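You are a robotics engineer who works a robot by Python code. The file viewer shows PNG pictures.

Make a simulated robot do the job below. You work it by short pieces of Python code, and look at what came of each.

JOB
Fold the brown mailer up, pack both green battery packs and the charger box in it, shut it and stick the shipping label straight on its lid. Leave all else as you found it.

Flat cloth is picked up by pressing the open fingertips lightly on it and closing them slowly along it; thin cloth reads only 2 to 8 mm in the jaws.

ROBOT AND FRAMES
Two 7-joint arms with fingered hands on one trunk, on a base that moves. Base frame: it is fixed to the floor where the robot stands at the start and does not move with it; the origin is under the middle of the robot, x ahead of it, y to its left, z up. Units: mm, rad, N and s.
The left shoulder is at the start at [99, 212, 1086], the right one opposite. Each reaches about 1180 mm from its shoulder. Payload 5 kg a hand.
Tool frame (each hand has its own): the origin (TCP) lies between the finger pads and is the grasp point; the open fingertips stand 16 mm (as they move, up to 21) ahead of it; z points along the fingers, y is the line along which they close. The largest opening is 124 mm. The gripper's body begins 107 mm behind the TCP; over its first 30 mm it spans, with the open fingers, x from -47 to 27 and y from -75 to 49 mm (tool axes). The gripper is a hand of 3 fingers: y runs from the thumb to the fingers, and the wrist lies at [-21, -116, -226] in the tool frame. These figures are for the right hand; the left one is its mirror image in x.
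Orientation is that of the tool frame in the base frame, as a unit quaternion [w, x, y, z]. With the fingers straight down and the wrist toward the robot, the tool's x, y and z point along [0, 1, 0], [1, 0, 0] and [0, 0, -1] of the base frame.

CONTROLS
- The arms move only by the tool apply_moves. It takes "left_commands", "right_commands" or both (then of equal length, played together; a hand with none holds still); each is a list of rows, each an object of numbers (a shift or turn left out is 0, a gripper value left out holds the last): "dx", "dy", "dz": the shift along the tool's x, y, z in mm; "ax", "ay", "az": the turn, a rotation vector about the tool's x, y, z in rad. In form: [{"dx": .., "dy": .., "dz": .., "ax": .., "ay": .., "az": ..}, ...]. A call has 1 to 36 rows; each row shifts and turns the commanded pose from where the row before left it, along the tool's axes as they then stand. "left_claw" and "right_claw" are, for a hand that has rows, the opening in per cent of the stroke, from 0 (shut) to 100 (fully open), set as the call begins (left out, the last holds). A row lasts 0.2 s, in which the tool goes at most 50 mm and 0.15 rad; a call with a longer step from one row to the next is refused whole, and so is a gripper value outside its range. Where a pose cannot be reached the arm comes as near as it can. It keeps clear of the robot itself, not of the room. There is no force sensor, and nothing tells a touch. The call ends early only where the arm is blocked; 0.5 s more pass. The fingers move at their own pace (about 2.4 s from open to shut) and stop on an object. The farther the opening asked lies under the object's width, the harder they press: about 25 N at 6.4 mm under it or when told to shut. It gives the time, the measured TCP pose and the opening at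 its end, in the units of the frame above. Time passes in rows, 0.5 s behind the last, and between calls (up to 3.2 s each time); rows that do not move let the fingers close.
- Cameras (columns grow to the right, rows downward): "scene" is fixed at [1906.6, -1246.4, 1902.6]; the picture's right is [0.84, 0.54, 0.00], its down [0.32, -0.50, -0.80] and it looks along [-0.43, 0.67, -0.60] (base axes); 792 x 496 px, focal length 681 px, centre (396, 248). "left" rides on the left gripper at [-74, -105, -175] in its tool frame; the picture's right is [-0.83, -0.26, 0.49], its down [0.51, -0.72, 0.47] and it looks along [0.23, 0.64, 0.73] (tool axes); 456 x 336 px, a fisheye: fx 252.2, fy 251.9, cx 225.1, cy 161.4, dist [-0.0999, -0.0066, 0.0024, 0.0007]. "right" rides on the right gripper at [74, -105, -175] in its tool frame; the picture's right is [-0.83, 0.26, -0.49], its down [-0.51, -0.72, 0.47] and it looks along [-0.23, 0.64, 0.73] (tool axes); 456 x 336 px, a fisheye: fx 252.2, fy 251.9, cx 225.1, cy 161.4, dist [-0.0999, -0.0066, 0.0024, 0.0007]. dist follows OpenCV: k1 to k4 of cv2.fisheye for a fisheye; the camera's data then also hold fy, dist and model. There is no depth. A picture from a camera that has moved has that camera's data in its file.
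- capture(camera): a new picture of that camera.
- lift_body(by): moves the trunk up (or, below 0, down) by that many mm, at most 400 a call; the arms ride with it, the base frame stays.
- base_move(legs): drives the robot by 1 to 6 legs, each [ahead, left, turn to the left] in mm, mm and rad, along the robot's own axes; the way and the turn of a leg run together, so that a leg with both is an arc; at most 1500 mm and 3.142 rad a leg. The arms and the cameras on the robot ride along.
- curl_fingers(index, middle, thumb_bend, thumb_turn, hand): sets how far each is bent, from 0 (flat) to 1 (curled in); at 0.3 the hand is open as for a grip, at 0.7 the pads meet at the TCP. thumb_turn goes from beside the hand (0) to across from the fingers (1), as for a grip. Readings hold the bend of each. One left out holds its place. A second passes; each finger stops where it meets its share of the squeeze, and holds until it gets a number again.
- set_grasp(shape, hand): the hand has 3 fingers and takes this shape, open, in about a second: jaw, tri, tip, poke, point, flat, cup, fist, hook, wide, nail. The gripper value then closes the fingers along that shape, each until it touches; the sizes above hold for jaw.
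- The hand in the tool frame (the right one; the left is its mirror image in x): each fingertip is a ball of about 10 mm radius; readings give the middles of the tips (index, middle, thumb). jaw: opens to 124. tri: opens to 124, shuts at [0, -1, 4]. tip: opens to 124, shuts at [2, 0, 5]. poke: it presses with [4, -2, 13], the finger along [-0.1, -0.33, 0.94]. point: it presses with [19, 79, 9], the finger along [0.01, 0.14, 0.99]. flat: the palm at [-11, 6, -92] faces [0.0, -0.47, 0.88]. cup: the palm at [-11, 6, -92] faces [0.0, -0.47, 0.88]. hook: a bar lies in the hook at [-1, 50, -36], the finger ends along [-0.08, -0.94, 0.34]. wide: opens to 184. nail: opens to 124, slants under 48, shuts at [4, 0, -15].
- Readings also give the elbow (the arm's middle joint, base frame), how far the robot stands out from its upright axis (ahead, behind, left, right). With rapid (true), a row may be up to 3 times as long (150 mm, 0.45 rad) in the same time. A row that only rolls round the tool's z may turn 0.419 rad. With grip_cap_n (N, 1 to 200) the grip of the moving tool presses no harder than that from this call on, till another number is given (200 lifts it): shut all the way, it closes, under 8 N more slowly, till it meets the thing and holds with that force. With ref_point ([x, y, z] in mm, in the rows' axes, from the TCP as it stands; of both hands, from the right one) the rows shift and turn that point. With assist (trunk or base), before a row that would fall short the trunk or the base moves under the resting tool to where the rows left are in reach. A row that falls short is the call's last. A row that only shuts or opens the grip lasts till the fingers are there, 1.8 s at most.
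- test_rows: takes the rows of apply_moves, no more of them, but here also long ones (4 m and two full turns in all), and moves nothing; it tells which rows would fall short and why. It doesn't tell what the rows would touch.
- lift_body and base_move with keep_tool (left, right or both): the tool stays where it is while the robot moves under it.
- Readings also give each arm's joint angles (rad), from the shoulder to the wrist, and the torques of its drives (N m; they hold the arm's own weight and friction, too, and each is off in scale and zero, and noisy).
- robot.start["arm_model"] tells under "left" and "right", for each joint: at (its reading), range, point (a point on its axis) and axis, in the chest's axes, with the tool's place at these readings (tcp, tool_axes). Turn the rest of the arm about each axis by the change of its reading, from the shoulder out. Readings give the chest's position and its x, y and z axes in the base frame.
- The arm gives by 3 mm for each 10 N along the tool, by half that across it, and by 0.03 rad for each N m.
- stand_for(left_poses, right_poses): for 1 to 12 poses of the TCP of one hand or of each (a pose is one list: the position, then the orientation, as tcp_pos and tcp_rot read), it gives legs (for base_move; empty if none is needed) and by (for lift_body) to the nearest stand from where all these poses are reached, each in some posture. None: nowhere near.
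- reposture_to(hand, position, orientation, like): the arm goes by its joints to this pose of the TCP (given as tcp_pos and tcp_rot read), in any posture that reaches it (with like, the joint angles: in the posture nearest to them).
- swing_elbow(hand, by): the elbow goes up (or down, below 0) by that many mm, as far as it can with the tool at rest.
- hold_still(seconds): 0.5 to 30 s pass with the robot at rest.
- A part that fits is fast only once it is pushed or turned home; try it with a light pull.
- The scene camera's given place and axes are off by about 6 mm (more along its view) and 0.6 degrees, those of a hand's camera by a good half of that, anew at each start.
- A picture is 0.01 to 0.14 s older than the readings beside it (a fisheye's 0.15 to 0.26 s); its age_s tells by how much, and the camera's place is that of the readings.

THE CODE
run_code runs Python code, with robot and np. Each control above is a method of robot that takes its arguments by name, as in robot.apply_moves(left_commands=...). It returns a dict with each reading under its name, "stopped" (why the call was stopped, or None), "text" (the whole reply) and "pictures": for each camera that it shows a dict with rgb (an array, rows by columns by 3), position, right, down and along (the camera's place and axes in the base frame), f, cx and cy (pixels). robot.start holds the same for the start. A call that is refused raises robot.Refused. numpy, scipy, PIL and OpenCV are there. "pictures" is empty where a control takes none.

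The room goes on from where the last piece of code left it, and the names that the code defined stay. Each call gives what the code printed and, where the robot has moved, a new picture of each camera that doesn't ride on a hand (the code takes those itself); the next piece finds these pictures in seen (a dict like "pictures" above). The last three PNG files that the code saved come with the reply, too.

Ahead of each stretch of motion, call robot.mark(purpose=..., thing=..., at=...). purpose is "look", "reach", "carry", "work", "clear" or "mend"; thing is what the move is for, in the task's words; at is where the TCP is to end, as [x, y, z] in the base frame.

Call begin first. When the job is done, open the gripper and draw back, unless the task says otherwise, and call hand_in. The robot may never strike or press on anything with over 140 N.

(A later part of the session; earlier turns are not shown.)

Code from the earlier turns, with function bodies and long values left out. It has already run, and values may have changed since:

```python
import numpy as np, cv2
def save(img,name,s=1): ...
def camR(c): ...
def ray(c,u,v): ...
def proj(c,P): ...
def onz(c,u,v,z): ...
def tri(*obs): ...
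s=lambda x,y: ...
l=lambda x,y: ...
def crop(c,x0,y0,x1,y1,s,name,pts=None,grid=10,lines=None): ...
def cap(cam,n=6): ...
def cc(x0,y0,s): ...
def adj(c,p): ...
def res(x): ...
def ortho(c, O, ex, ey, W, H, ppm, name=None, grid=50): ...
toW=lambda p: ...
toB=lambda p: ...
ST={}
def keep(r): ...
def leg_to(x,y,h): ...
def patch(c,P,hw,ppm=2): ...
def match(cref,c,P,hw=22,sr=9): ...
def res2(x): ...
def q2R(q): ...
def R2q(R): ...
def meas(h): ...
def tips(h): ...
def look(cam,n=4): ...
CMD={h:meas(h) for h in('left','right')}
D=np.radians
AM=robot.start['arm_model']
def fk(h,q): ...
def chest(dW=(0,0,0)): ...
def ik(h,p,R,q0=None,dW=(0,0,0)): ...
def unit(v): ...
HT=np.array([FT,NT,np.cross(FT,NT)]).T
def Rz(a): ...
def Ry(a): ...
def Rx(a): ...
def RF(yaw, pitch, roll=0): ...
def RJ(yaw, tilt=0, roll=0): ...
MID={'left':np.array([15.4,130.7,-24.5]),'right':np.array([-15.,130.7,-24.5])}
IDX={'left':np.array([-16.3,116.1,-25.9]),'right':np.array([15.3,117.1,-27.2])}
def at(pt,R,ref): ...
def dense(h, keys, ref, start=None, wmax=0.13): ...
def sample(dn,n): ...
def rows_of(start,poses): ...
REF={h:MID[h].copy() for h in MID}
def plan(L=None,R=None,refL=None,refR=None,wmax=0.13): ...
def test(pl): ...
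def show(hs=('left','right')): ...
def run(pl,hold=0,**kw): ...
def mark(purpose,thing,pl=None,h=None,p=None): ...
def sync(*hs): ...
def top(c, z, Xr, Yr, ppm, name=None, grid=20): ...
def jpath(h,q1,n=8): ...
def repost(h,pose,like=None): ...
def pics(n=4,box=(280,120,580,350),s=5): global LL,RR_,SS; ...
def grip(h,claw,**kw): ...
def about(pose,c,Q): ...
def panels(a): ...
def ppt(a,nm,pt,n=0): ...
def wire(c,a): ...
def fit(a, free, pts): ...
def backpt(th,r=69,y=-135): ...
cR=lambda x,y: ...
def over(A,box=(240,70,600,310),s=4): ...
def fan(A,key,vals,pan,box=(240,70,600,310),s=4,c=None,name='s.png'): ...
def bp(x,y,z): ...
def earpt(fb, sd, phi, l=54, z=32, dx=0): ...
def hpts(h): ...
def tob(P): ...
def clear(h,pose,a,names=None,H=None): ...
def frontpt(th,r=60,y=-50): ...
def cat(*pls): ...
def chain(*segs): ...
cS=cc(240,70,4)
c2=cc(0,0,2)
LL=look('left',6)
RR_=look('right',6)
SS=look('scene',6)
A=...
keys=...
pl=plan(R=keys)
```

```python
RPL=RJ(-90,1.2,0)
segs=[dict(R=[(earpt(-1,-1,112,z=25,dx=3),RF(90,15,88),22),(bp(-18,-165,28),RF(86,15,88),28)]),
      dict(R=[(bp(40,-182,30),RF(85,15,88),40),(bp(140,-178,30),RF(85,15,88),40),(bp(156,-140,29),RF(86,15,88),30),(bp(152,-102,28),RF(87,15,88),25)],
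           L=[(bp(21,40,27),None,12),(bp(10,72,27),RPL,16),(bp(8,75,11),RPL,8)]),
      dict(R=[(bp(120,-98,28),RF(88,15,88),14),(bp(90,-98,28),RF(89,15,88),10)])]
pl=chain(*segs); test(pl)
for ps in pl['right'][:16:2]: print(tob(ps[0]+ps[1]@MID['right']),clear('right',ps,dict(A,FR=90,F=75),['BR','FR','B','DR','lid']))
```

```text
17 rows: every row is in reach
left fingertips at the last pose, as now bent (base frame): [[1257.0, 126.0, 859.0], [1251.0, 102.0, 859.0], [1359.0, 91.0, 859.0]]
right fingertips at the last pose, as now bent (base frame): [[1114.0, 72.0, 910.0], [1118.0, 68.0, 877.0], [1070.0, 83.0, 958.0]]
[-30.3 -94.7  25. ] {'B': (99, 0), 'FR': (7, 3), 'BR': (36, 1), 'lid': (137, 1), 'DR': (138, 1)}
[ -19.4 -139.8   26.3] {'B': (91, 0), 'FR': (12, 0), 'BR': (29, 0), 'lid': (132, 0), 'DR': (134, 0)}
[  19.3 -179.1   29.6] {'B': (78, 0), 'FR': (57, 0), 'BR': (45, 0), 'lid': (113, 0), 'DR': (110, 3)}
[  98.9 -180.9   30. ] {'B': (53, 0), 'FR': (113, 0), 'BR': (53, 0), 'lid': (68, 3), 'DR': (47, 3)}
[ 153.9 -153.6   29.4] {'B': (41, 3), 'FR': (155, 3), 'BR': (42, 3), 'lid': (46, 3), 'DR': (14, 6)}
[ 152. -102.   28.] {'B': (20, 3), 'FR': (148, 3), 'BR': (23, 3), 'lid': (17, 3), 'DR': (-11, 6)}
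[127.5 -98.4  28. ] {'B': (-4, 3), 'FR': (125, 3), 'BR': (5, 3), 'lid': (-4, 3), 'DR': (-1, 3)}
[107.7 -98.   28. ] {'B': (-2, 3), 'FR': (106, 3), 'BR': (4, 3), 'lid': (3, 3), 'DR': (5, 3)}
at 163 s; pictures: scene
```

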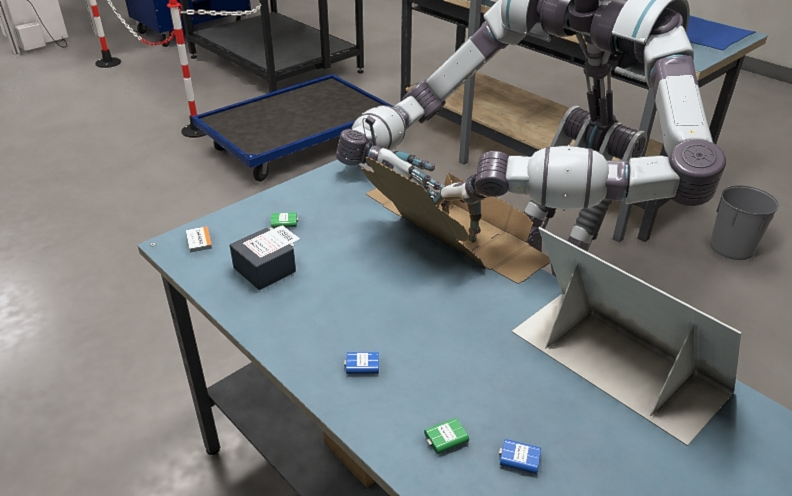

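```python
segs[1]['R']=[(bp(40,-180,36),RF(86,15,98),40),(bp(122,-176,45),RF(88,15,120),40),(bp(138,-140,47),RF(91,15,128),30),(bp(132,-102,48),RF(93,15,130),25)]
segs[2]['R']=[(bp(108,-98,49),RF(94,15,130),14),(bp(85,-98,50),RF(95,15,130),10)]
pl=chain(*segs); test(pl)
for ps in pl['right'][6:14]: print(tob(ps[0]+ps[1]@MID['right']),clear('right',ps,dict(A,FR=90,F=75),['BR','B','DR','lid']))
mark('work','brown mailer',pl,'right'); r=run(pl)
pics(); over(dict(A,FR=86,F=75,B=90))
```

```text
17 rows: every row is in reach
left fingertips at the last pose, as now bent (base frame): [[1257.0, 126.0, 859.0], [1251.0, 102.0, 859.0], [1359.0, 91.0, 858.0]]
right fingertips at the last pose, as now bent (base frame): [[1110.0, 56.0, 926.0], [1119.0, 73.0, 898.0], [1059.0, 40.0, 965.0]]
[  80.7 -179.3   40.6] {'B': (53, 0), 'BR': (49, 0), 'lid': (70, 3), 'DR': (47, 3)}
[ 106.7 -177.8   43.3] {'B': (50, 0), 'BR': (50, 0), 'lid': (62, 0), 'DR': (26, 3)}
[ 125.8 -173.5   45.4] {'B': (49, 0), 'BR': (49, 0), 'lid': (58, 0), 'DR': (19, 3)}
[ 136.9 -148.5   46.7] {'B': (31, 0), 'BR': (31, 0), 'lid': (38, 0), 'DR': (15, 3)}
[ 137.6 -124.2   47.5] {'B': (19, 0), 'BR': (19, 0), 'lid': (22, 0), 'DR': (14, 4)}
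[ 132. -102.   48.] {'B': (13, 0), 'BR': (17, 0), 'lid': (12, 3), 'DR': (7, 4)}
[120.9 -99.6  48.5] {'B': (3, 0), 'BR': (11, 0), 'lid': (2, 3), 'DR': (-2, 4)}
[109.7 -98.   48.9] {'B': (-7, 0), 'BR': (8, 0), 'lid': (-8, 3), 'DR': (-11, 4)}
t 167.3 rows 17
right tcp [ -40.3 -223.5  136.9] off [-1.6 -2.2 -2.7] rot mrad [ 2.9  2.5 -3.7] ref off [-1.6 -2.1 -2.6] w 0.0 [0.0, 0.0, 0.7, 0.0]
   tips [[26.2, -140.7, 73.8], [7.9, -134.0, 47.4], [53.9, -185.6, 113.4]] elbow [-364. -485.  105.] q [1.035, 0.482, -0.469, 1.122, 2.255, -1.841, 0.763]
left tcp [-69.7  38.3  18.4] off [-0.9 -1.3  7.4] rot mrad [12.9 -3.8  3.6] ref off [-0.9 -1.3  7.4] w 88.0 [0.42, 0.42, 0.41, 0.99]
   tips [[-78.5, -14.5, 14.1], [-53.6, -15.2, 13.6], [-70.0, 91.7, 13.6]] elbow [-326.  497.  298.] q [1.511, 0.888, -1.384, 1.84, 1.684, -0.962, -0.768]
at 167 s; pictures: scene, s.png, l.png
```

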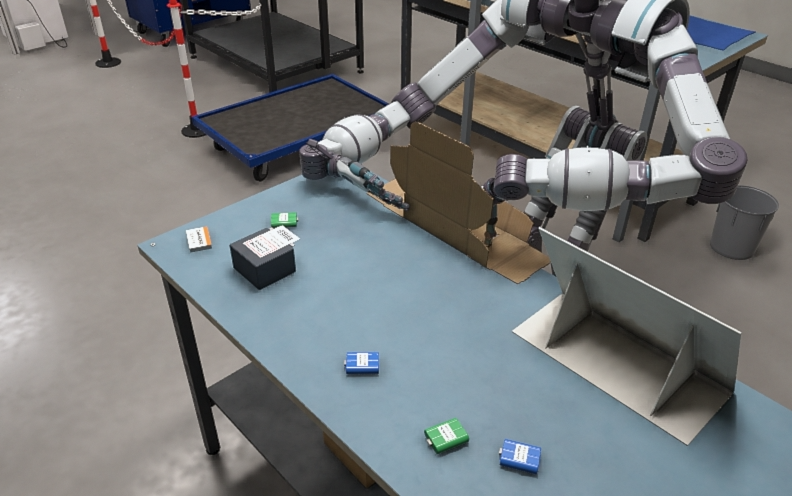

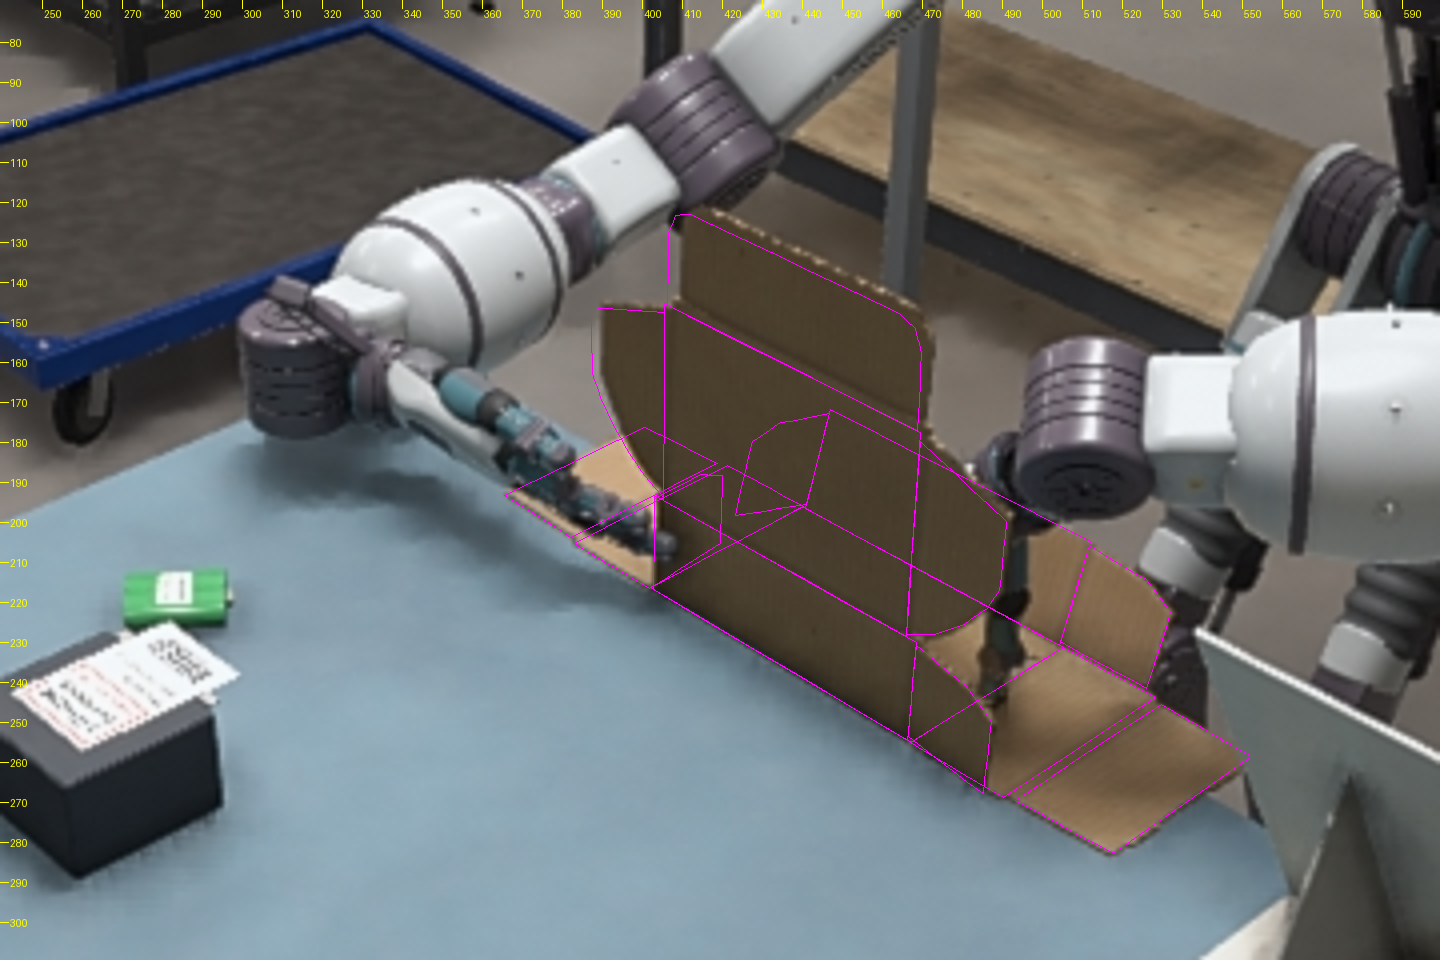

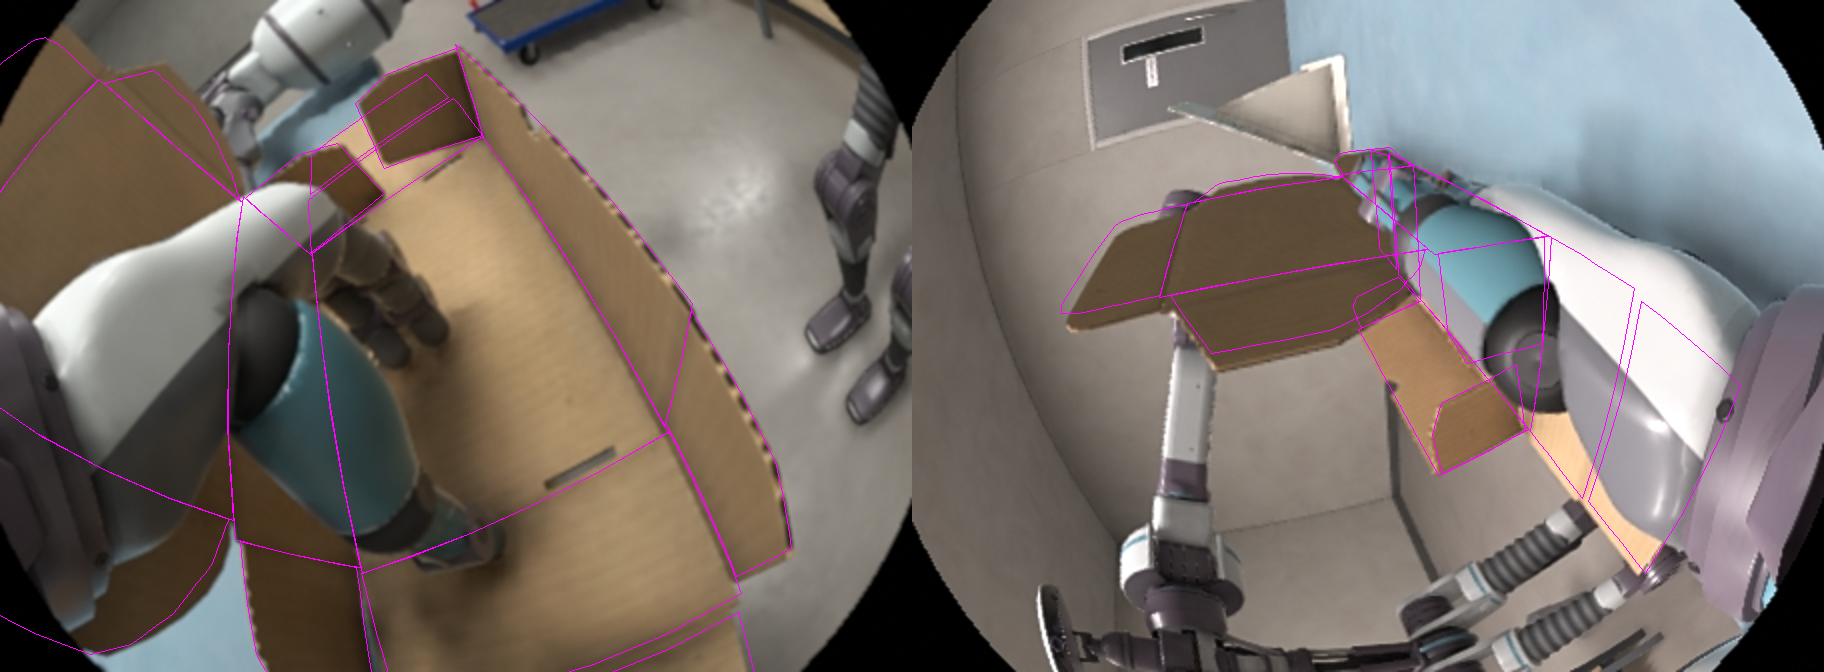

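```python
A.update(B=90,F=75,BR=85,FR=85)
pics(); over(A); show()
print(MID,IDX,HT)
```

```text
left tcp [-69.7  38.3  18.4] off [-0.9 -1.3  7.4] rot mrad [12.9 -3.8  3.6] ref off [-0.9 -1.3  7.4] w 88.0 [0.42, 0.42, 0.41, 0.99]
   tips [[-78.5, -14.5, 14.1], [-53.6, -15.2, 13.6], [-70.0, 91.7, 13.6]] elbow [-326.  497.  298.] q [1.511, 0.888, -1.384, 1.84, 1.684, -0.962, -0.768]
right tcp [ -40.3 -223.5  136.9] off [-1.6 -2.2 -2.7] rot mrad [ 2.9  2.5 -3.7] ref off [-1.6 -2.1 -2.6] w 0.0 [0.0, 0.0, 0.7, 0.0]
   tips [[26.2, -140.7, 73.8], [7.9, -134.0, 47.4], [53.9, -185.6, 113.4]] elbow [-364. -485.  105.] q [1.035, 0.482, -0.469, 1.122, 2.255, -1.841, 0.763]
{'left': array([ 15.4, 130.7, -24.5]), 'right': array([-15. , 130.7, -24.5])} {'left': array([-16.3, 116.1, -25.9]), 'right': array([ 15.3, 117.1, -27.2])} [[ 0.   0.   1. ]
 [ 0.9 -0.5  0. ]
 [ 0.5  0.9 -0. ]]
at 167 s; pictures: s.png, l.png
```

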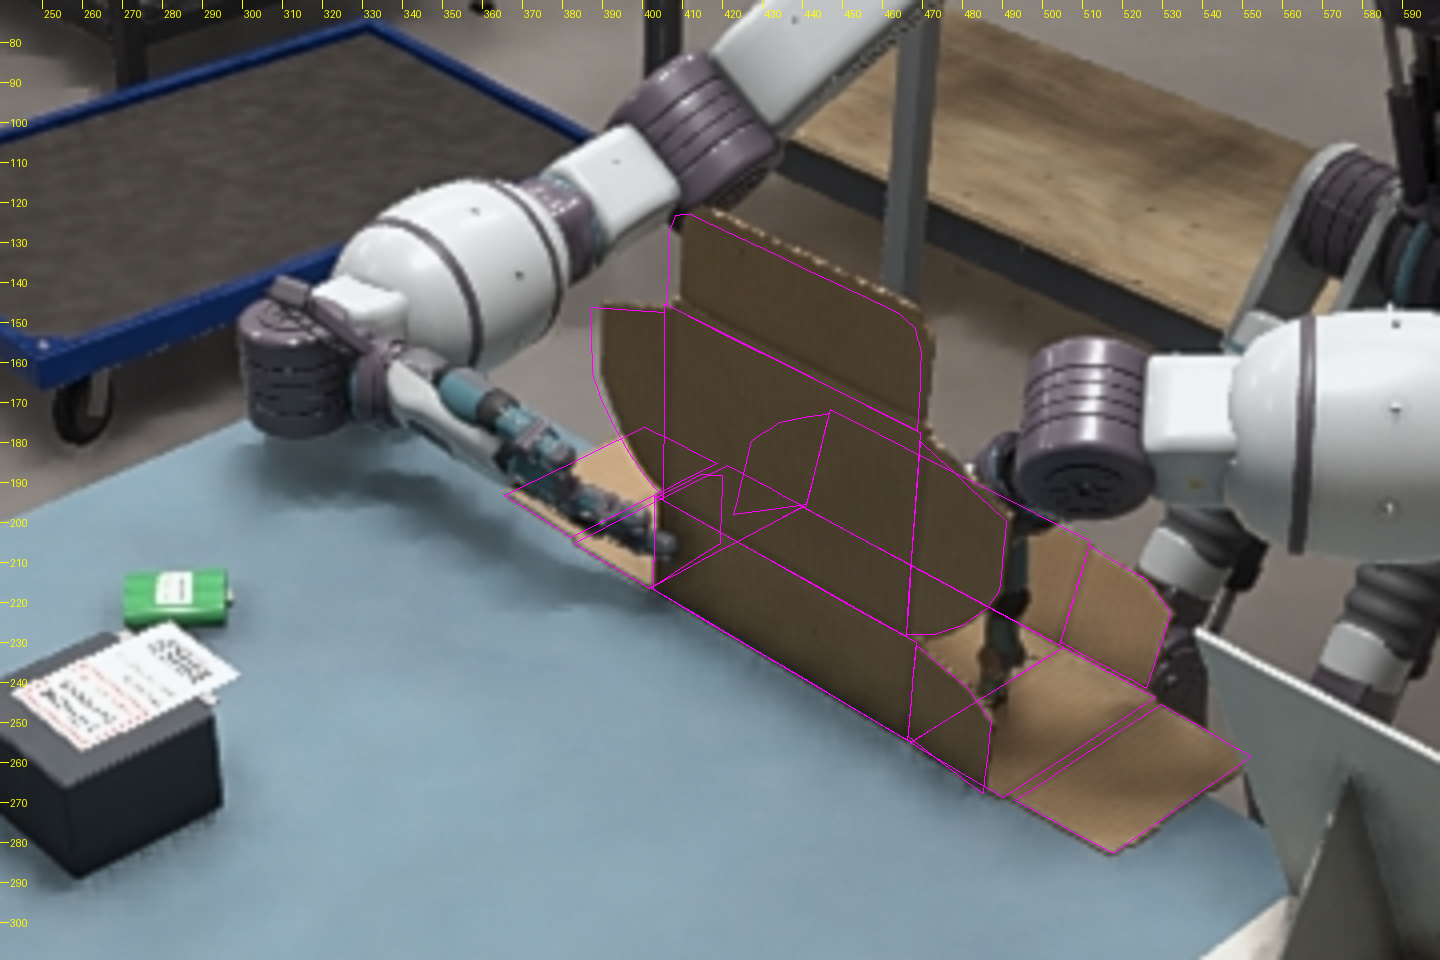

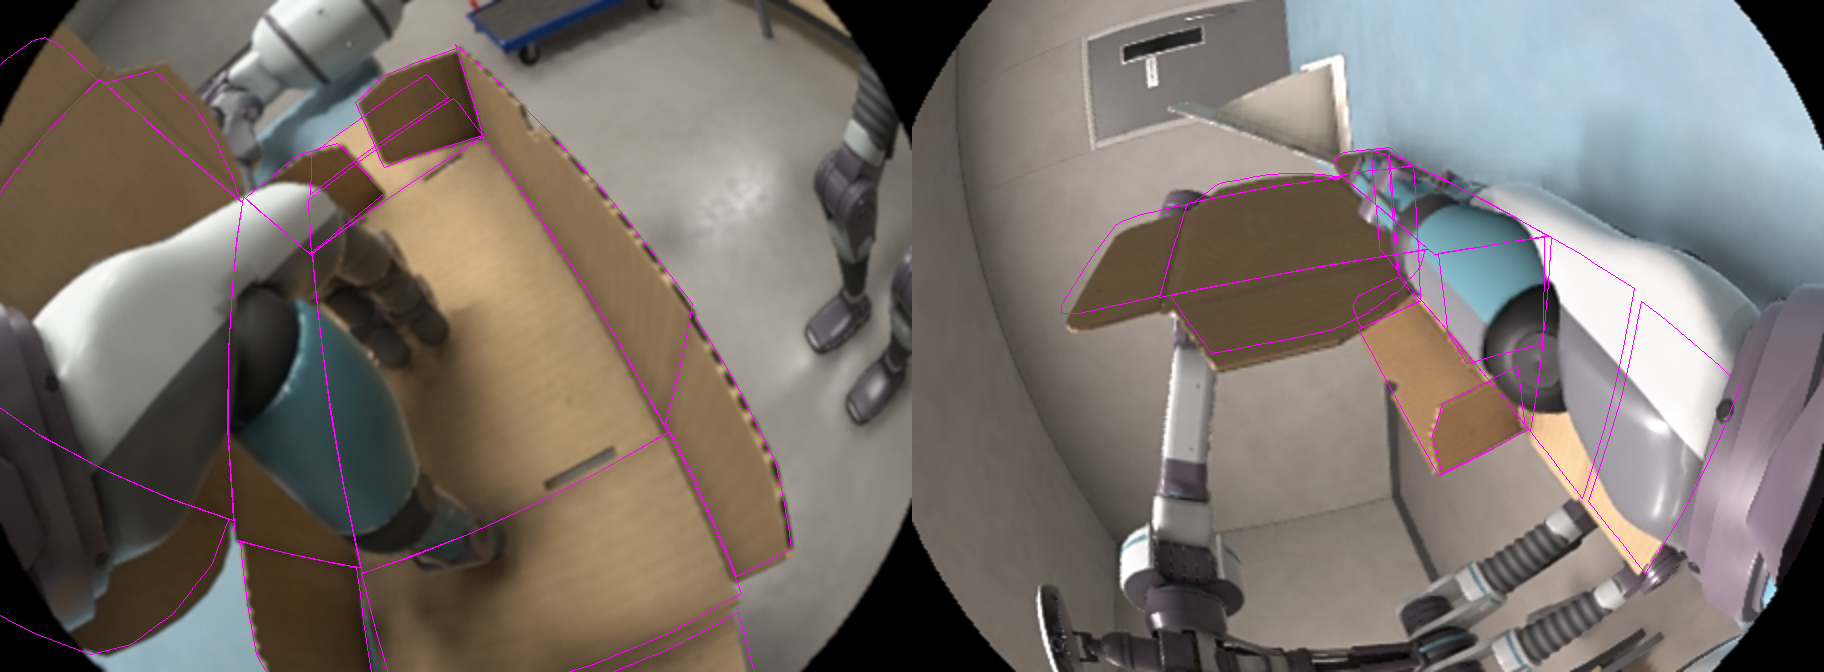

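```python
Rn=RF(60,15,90)
pl=plan(R=[(bp(101,-112,50),RF(92,15,122),14),(bp(102,-165,50),RF(85,15,105),35),(bp(60,-190,50),RF(78,15,95),45),(bp(-60,-182,50),RF(64,15,90),45),(bp(-112,-150,50),Rn,40),(bp(-114,-108,50),Rn,30)])
test(pl)
for B_ in (80,):
    a=dict(A,B=B_)
    for ps in pl['right']:
        c=clear('right',ps,a); k=min(c,key=lambda k:c[k][0]); print(tob(ps[0]+ps[1]@MID['right']).round(),k,c[k])
```

```text
12 rows: every row is in reach
right fingertips at the last pose, as now bent (base frame): [[1156.0, 273.0, 933.0], [1159.0, 268.0, 901.0], [1122.0, 303.0, 981.0]]
[  97. -104.   50.] B (0, 0)
[ 101. -117.   50.] B (4, 0)
[ 102. -140.   50.] DR (9, 3)
[ 102. -164.   50.] DR (18, 3)
[  81. -185.   50.] DR (34, 3)
[  46. -190.   50.] OR (39, 0)
[   9. -188.   50.] OR (39, 0)
[ -29. -186.   50.] OR (39, 0)
[ -66. -181.   50.] OR (39, 0)
[-100. -165.   50.] F (38, 0)
[-113. -137.   50.] F (18, 0)
[-114. -108.   50.] F (12, 0)
at 167 s; pictures: scene
```

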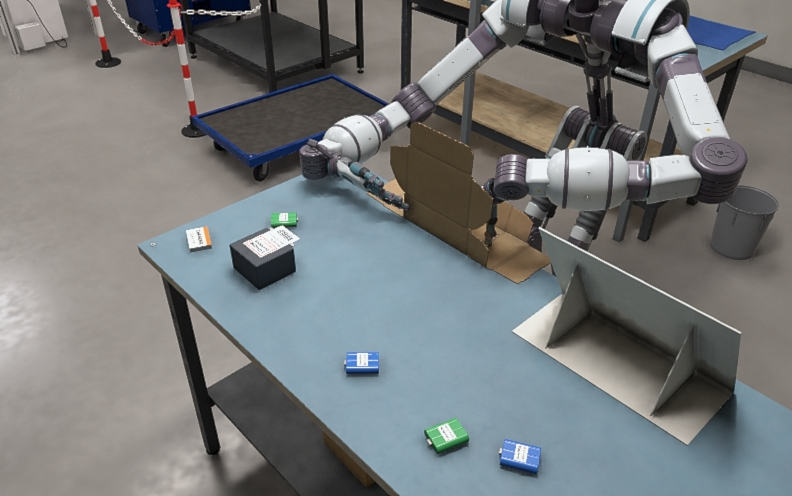

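```python
pl=plan(R=[(bp(101,-112,50),RF(92,15,122),14),(bp(102,-165,50),RF(85,15,105),35),(bp(60,-190,50),RF(78,15,95),45),(bp(-60,-182,50),RF(64,15,90),45),(bp(-110,-150,50),Rn,40),(bp(-110,-106,50),Rn,30),(bp(-85,-100,50),Rn,9)])
mark('work','front wall of the mailer',pl); r=run(pl,hold=6)
pics(); A.update(B=82,F=92); over(A)
```

```text
t 172.0 rows 21
right tcp [-283.2 -176.9   91.7] off [-0.9  0.2  0.4] rot mrad [3.5 7.2 3.3] ref off [-1.4  0.8 -0.4] w 0.0 [0.0, 0.0, 0.7, 0.0]
   tips [[-166.1, -138.7, 82.7], [-157.1, -137.8, 49.3], [-186.8, -178.2, 131.3]] elbow [-669. -589.   78.] q [0.239, 0.74, -0.124, 2.11, 1.937, -1.141, 0.422]
at 172 s; pictures: scene, s.png, l.png
```

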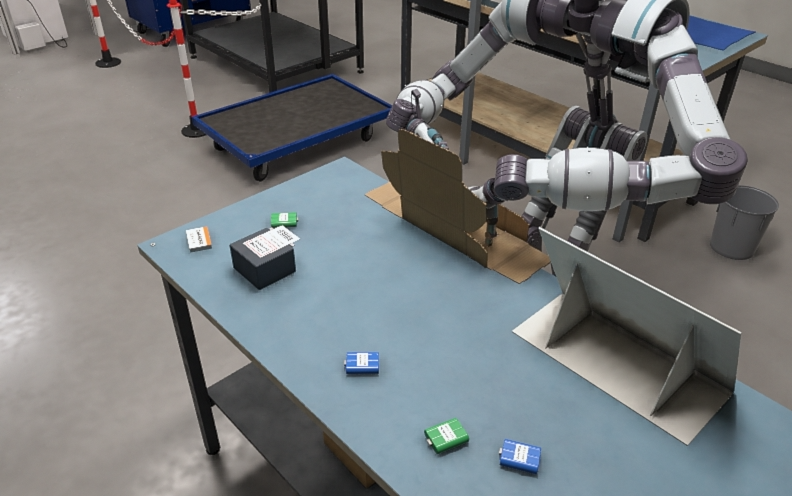

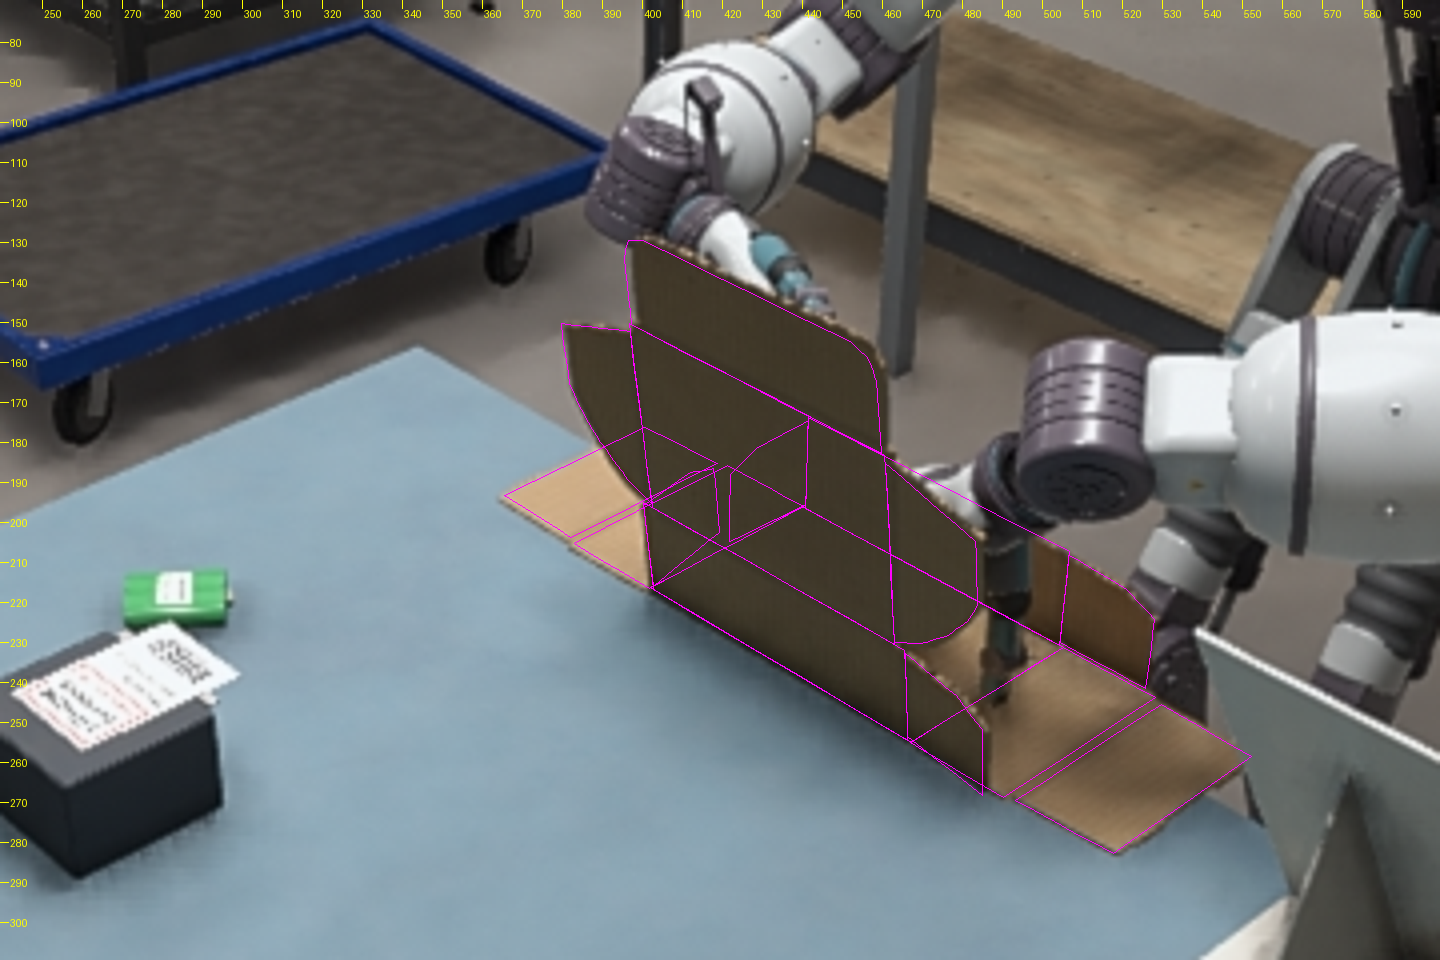

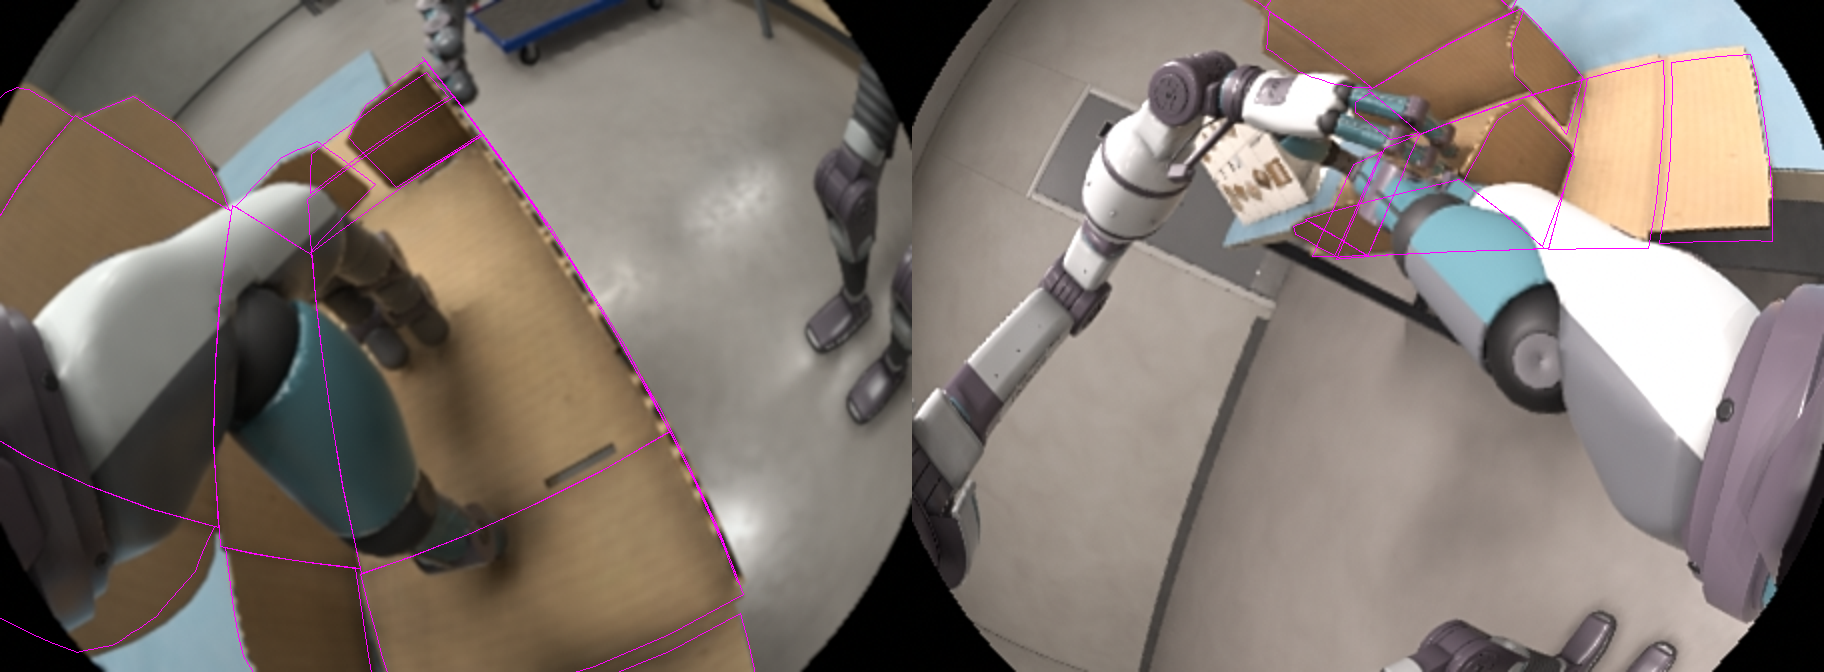

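```python
JT={'right':np.array([-3.5,71.7,4.5]),'left':np.array([3.5,71.7,4.5])}
print(np.array(AM['right']['range']).round(2).tolist())
def sideR(sd,psi,beta,lean=0):
    # sd=-1 right, +1 left. y along panel's inward normal; z from +X (beta 0) to the hinge (beta 90)
    return Rz(A['yaw'])@Rx(sd*psi)@RJ(0,90)@Ry(-sd*beta)@Rx(lean)
def sidept(sd,psi,x,r=132,off=20):
    t=D(psi); return bp(x,sd*(120+r*np.cos(t)+off*np.sin(t)),r*np.sin(t)-off*np.cos(t))
print(sideR(-1,90,90).round(2),RJ(90).round(2))
for b0 in (0,30,45):
    q=ST['right_joint angles']; print('b0',b0)
    for psi,beta,x in ((-5,b0,-50),(15,b0+5,-50),(35,b0/2+30,-48),(55,b0/3+50,-40),(75,80,-15),(90,90,0)):
        p,R=at(sidept(-1,psi,x),sideR(-1,psi,beta),JT['right']); q,e,pts=ik('right',p,R,q); print(psi,q.round(2),round(e,1),'elbow',pts[3].round(),'wrist',pts[5].round())
```

```text
[[-1.15, 2.97], [-0.4, 2.57], [-2.57, 2.57], [0.03, 2.51], [-2.86, 2.86], [-2.01, 2.01], [-3.0, 3.0]]
[[-1.  0.  0.]
 [ 0.  1.  0.]
 [-0.  0. -1.]] [[-1.  0.  0.]
 [ 0.  1.  0.]
 [ 0.  0. -1.]]
b0 0
-5 [ 0.1  0.3 -0.4  1.5  0.6  1.1 -0.3] 0.0 elbow [-729. -414.  -16.] wrist [-357. -286. -220.]
15 [ 0.1  0.5 -0.3  1.7  0.5  0.9 -0.4] 0.0 elbow [-738. -503.   24.] wrist [-355. -373. -156.]
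35 [ 0.2  1.  -0.5  1.9  0.4  0.7 -0.2] 0.0 elbow [-676. -668.  166.] wrist [-316. -489.  -19.]
55 [ 0.7  1.3 -0.8  2.  -0.   0.4  0.5] 0.0 elbow [-595. -732.  311.] wrist [-252. -508.  143.]
75 [ 1.3  1.2 -1.1  2.  -1.1  0.9  1.9] 0.0 elbow [-475. -706.  323.] wrist [-115. -449.  296.]
90 [ 1.6  1.  -1.2  1.9 -1.3  1.2  2.3] 0.0 elbow [-385. -663.  334.] wrist [ -60. -363.  362.]
b0 30
-5 [ 0.3  0.6 -0.6  1.4  0.5  1.2  0.1] 0.0 elbow [-653. -528.   29.] wrist [-318. -398. -230.]
15 [ 0.3  0.9 -0.6  1.6  0.4  1.   0.1] 0.0 elbow [-656. -619.  104.] wrist [-306. -478. -128.]
35 [ 0.4  1.1 -0.6  1.8  0.3  0.7  0.2] 0.0 elbow [-627. -697.  215.] wrist [-276. -526.    6.]
55 [ 0.8  1.3 -0.9  2.  -0.3  0.5  0.9] 0.0 elbow [-575. -731.  315.] wrist [-217. -520.  160.]
75 [ 1.4  1.2 -1.1  2.  -1.1  0.9  1.9] 0.0 elbow [-474. -707.  325.] wrist [-115. -449.  296.]
90 [ 1.6  1.  -1.2  1.9 -1.3  1.2  2.3] 0.0 elbow [-384. -663.  337.] wrist [ -60. -363.  362.]
b0 45
-5 [ 0.4 -0.1  0.5  1.3  2.3 -1.6 -2. ] 0.0 elbow [-626. -245.  -45.] wrist [-277. -443. -233.]
15 [ 0.3  0.   0.5  1.5  2.1 -1.5 -1.9] 0.0 elbow [-644. -306.  -45.] wrist [-262. -518. -118.]
35 [ 0.3  0.2  0.4  1.8  1.9 -1.4 -1.7] 0.0 elbow [-653. -361.  -38.] wrist [-251. -541.   17.]
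55 [ 0.4  0.4  0.3  1.9  1.6 -1.5 -1.4] 0.0 elbow [-598. -449.  -10.] wrist [-199. -525.  166.]
75 [ 0.7  0.5  0.   2.   1.4 -1.7 -1.1] 0.0 elbow [-476. -494.   43.] wrist [-115. -449.  296.]
90 [ 1.   0.5 -0.2  1.9  1.3 -1.9 -0.8] 0.0 elbow [-386. -481.   87.] wrist [ -60. -363.  362.]
at 172 s; pictures: none, as the robot has not moved
```

```python
mark('clear','front wall of the mailer',p=CMD['right'][0])
keep(robot.set_grasp(shape='jaw',hand='right')); REF['right']=JT['right']; show(['right'])
print(tob(CMD['right'][0]+CMD['right'][1]@JT['right']))
b0=40
app=[(bp(-125,-215,-25),sideR(-1,8,b0+3),45),(bp(-56,-250,-32),sideR(-1,0,b0),30)]
arc=[(sidept(-1,psi,x),sideR(-1,psi,beta),v) for psi,beta,x,v in ((5,b0,-54,12),(20,b0+8,-50,16),(35,b0+18,-46,20),(55,72,-36,22),(75,84,-18,22),(90,90,-3,20))]
pl=plan(R=app+arc); test(pl)
q=ST['right_joint angles']
for p,R in pl['right'][::2]:
    q,e,pts=ik('right',p,R,q); print(tob(p+R@JT['right']).round(),tob(p+R@np.array([0,-72,2])).round(),q.round(2),round(e,1),'elbow',pts[3].round())
pics(); over(dict(A,F=82))
```

```text
right tcp [-283.1 -176.9   91.7] off [-0.8  0.2  0.4] rot mrad [4.  5.8 2. ] ref off [-1.   0.4  0.2] w 117.7 [0.29, 0.27, 0.33, 0.92]
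   tips [[-222.5, -135.3, 83.1], [-223.7, -137.1, 59.1], [-337.1, -201.9, 113.8]] elbow [-673. -587.   75.] q [0.237, 0.74, -0.122, 2.112, 1.936, -1.14, 0.422]
[-148.3 -102.9   71. ]
35 rows: every row is in reach
right fingertips at the last pose, as now bent (base frame): [[1103.0, 182.0, 982.0], [1100.0, 158.0, 980.0], [970.0, 213.0, 980.0]]
[-148. -105.   63.] [-273. -172.   86.] [ 0.2  0.7 -0.1  2.1  1.9 -1.1  0.3] 0.0 elbow [-693. -580.   70.]
[-148. -111.   47.] [-280. -167.   42.] [ 0.1  0.6 -0.   2.2  1.8 -1.   0.1] 0.0 elbow [-739. -552.   57.]
[-147. -120.   33.] [-279. -165.   -3.] [-0.   0.5  0.   2.1  1.8 -0.9 -0.2] 0.0 elbow [-782. -511.   42.]
[-145. -132.   20.] [-269. -167.  -45.] [-0.1  0.4  0.1  2.1  1.8 -0.9 -0.6] 0.0 elbow [-814. -457.   26.]
[-143. -147.    8.] [-251. -173.  -83.] [-0.1  0.3  0.2  2.   1.9 -1.  -0.9] 0.0 elbow [-830. -396.   10.]
[-139. -163.   -2.] [-226. -184. -115.] [-0.1  0.1  0.2  1.9  2.  -1.1 -1.3] 0.0 elbow [-826. -340.   -5.]
[-135. -181.  -11.] [-194. -199. -141.] [-0.   0.   0.3  1.8  2.1 -1.2 -1.6] 0.0 elbow [-803. -298.  -18.]
[-130. -200.  -20.] [-159. -217. -159.] [ 0.1 -0.   0.4  1.7  2.2 -1.3 -1.9] 0.0 elbow [-768. -272.  -30.]
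[-115. -223.  -27.] [-119. -237. -170.] [ 0.2 -0.   0.4  1.5  2.3 -1.5 -2.1] 0.0 elbow [-723. -263.  -39.]
[ -62. -247.  -32.] [ -66. -249. -175.] [ 0.3 -0.   0.4  1.4  2.3 -1.5 -2.1] 0.0 elbow [-670. -268.  -45.]
[ -54. -253.  -13.] [ -58. -263. -156.] [ 0.3 -0.   0.4  1.4  2.3 -1.4 -2.1] 0.0 elbow [-672. -276.  -45.]
[ -51. -252.   16.] [ -56. -290. -123.] [ 0.3  0.1  0.4  1.6  2.2 -1.4 -2. ] 0.0 elbow [-676. -328.  -42.]
[ -48. -246.   44.] [ -53. -313.  -83.] [ 0.3  0.2  0.3  1.7  2.  -1.4 -1.8] 0.0 elbow [-668. -393.  -30.]
[ -44. -234.   69.] [ -50. -327.  -41.] [ 0.3  0.4  0.3  1.8  1.9 -1.4 -1.6] 0.0 elbow [-645. -456.   -9.]
[ -38. -217.   91.] [ -43. -331.    3.] [ 0.4  0.5  0.2  1.9  1.8 -1.4 -1.4] 0.0 elbow [-603. -512.   21.]
[ -29. -196.  110.] [ -34. -326.   48.] [ 0.6  0.6  0.   1.9  1.7 -1.5 -1.2] 0.0 elbow [-544. -548.   55.]
[ -17. -170.  124.] [ -20. -311.   92.] [ 0.8  0.6 -0.1  1.9  1.6 -1.6 -1. ] 0.0 elbow [-469. -556.   90.]
[  -3. -140.  132.] [  -7. -284.  134.] [ 1.   0.6 -0.3  1.9  1.4 -1.8 -0.8] 0.0 elbow [-392. -536.  122.]
at 173 s; pictures: scene, s.png, l.png
```

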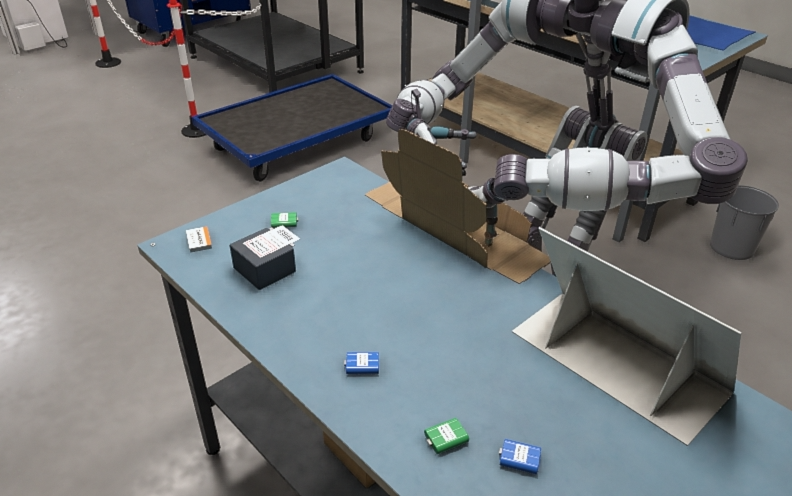

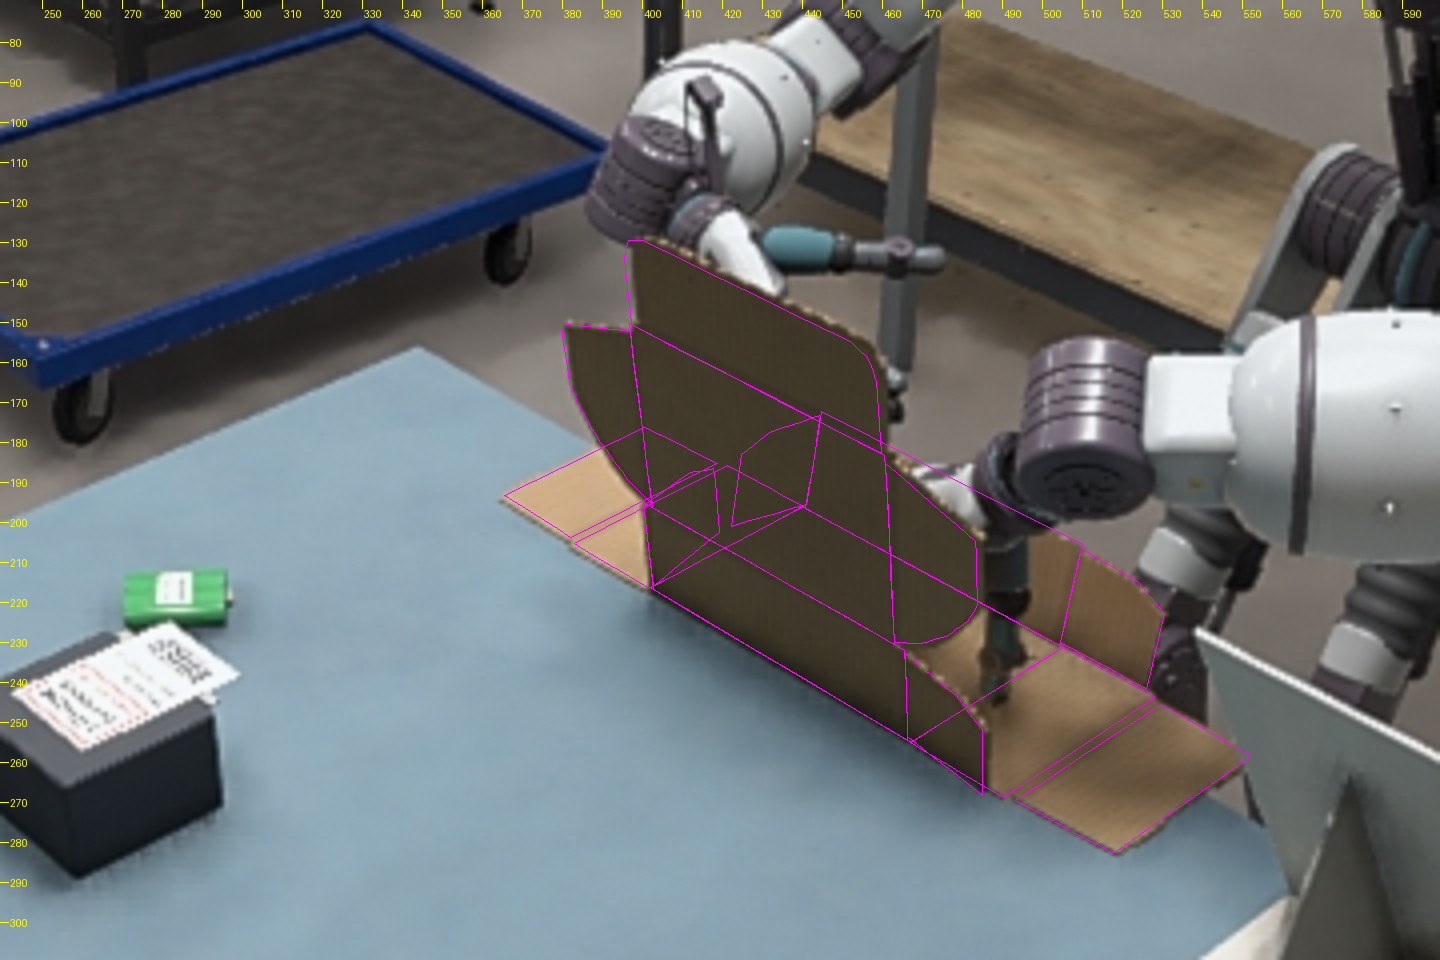

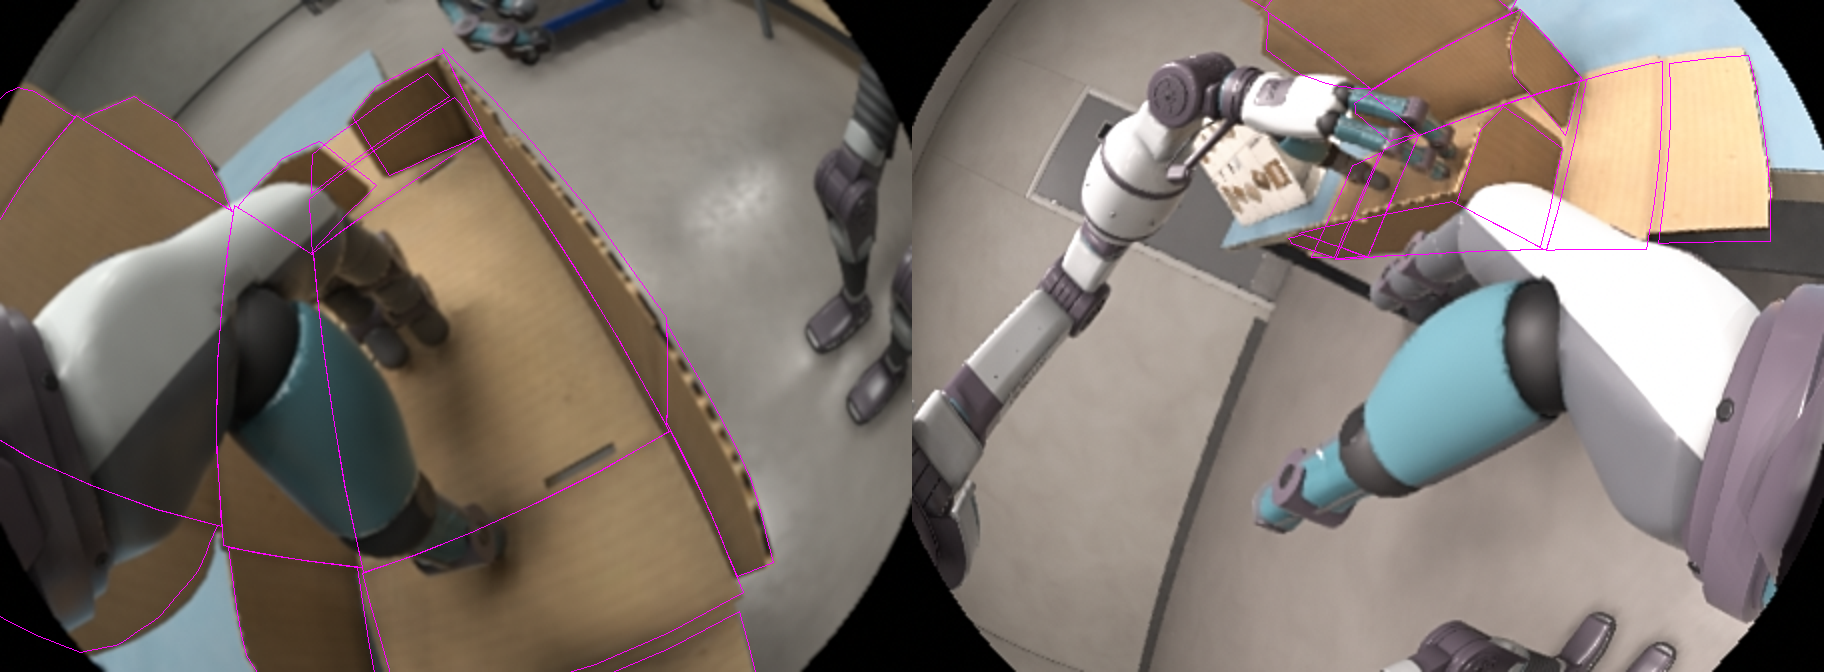

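```python
A.update(F=84,B=82)
pl=plan(R=app); mark('reach','right side wall of the mailer',pl); r=run(pl)
if not r['stopped']:
    pl=plan(R=arc[:3]); mark('work','right side wall of the mailer',pl); r=run(pl)
show(['left']); pics(); over(dict(A,OR=33))
```

```text
t 177.3 rows 19
right tcp [-140.6 -284.6 -105.4] off [-1.7  1.  -1.7] rot mrad [8.8 1.3 6.8] ref off [-1.6  0.4 -1.7] w 120.1 [0.31, 0.3, 0.32, 0.97]
   tips [[-143.3, -275.7, -34.5], [-126.2, -293.4, -34.5], [-138.7, -282.4, -178.2]] elbow [-681. -308.  -43.] q [0.25, 0.065, 0.284, 1.356, 2.485, -1.384, -2.169]
t 179.2 rows 7
right tcp [-131.  -318.6    1.3] off [-2.4 -0.9 -0.4] rot mrad [2.6 3.4 2.6] ref off [-2.3 -1.  -0.3] w 120.6 [0.31, 0.3, 0.33, 0.98]
   tips [[-136.4, -271.4, 54.7], [-114.6, -281.8, 62.2], [-130.4, -358.6, -58.2]] elbow [-669. -501.   16.] q [0.257, 0.497, 0.152, 1.747, 2.162, -1.194, -1.827]
left tcp [-68.4  39.9  18.6] off [0.4 0.3 7.6] rot mrad [11.6 -5.4  4.9] ref off [0.4 0.3 7.6] w 87.5 [0.42, 0.42, 0.41, 0.99]
   tips [[-77.1, -12.9, 14.3], [-52.9, -13.1, 14.5], [-69.2, 94.6, 14.6]] elbow [-328.  500.  295.] q [1.51, 0.89, -1.384, 1.84, 1.684, -0.958, -0.766]
at 179 s; pictures: scene, s.png, l.png
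```

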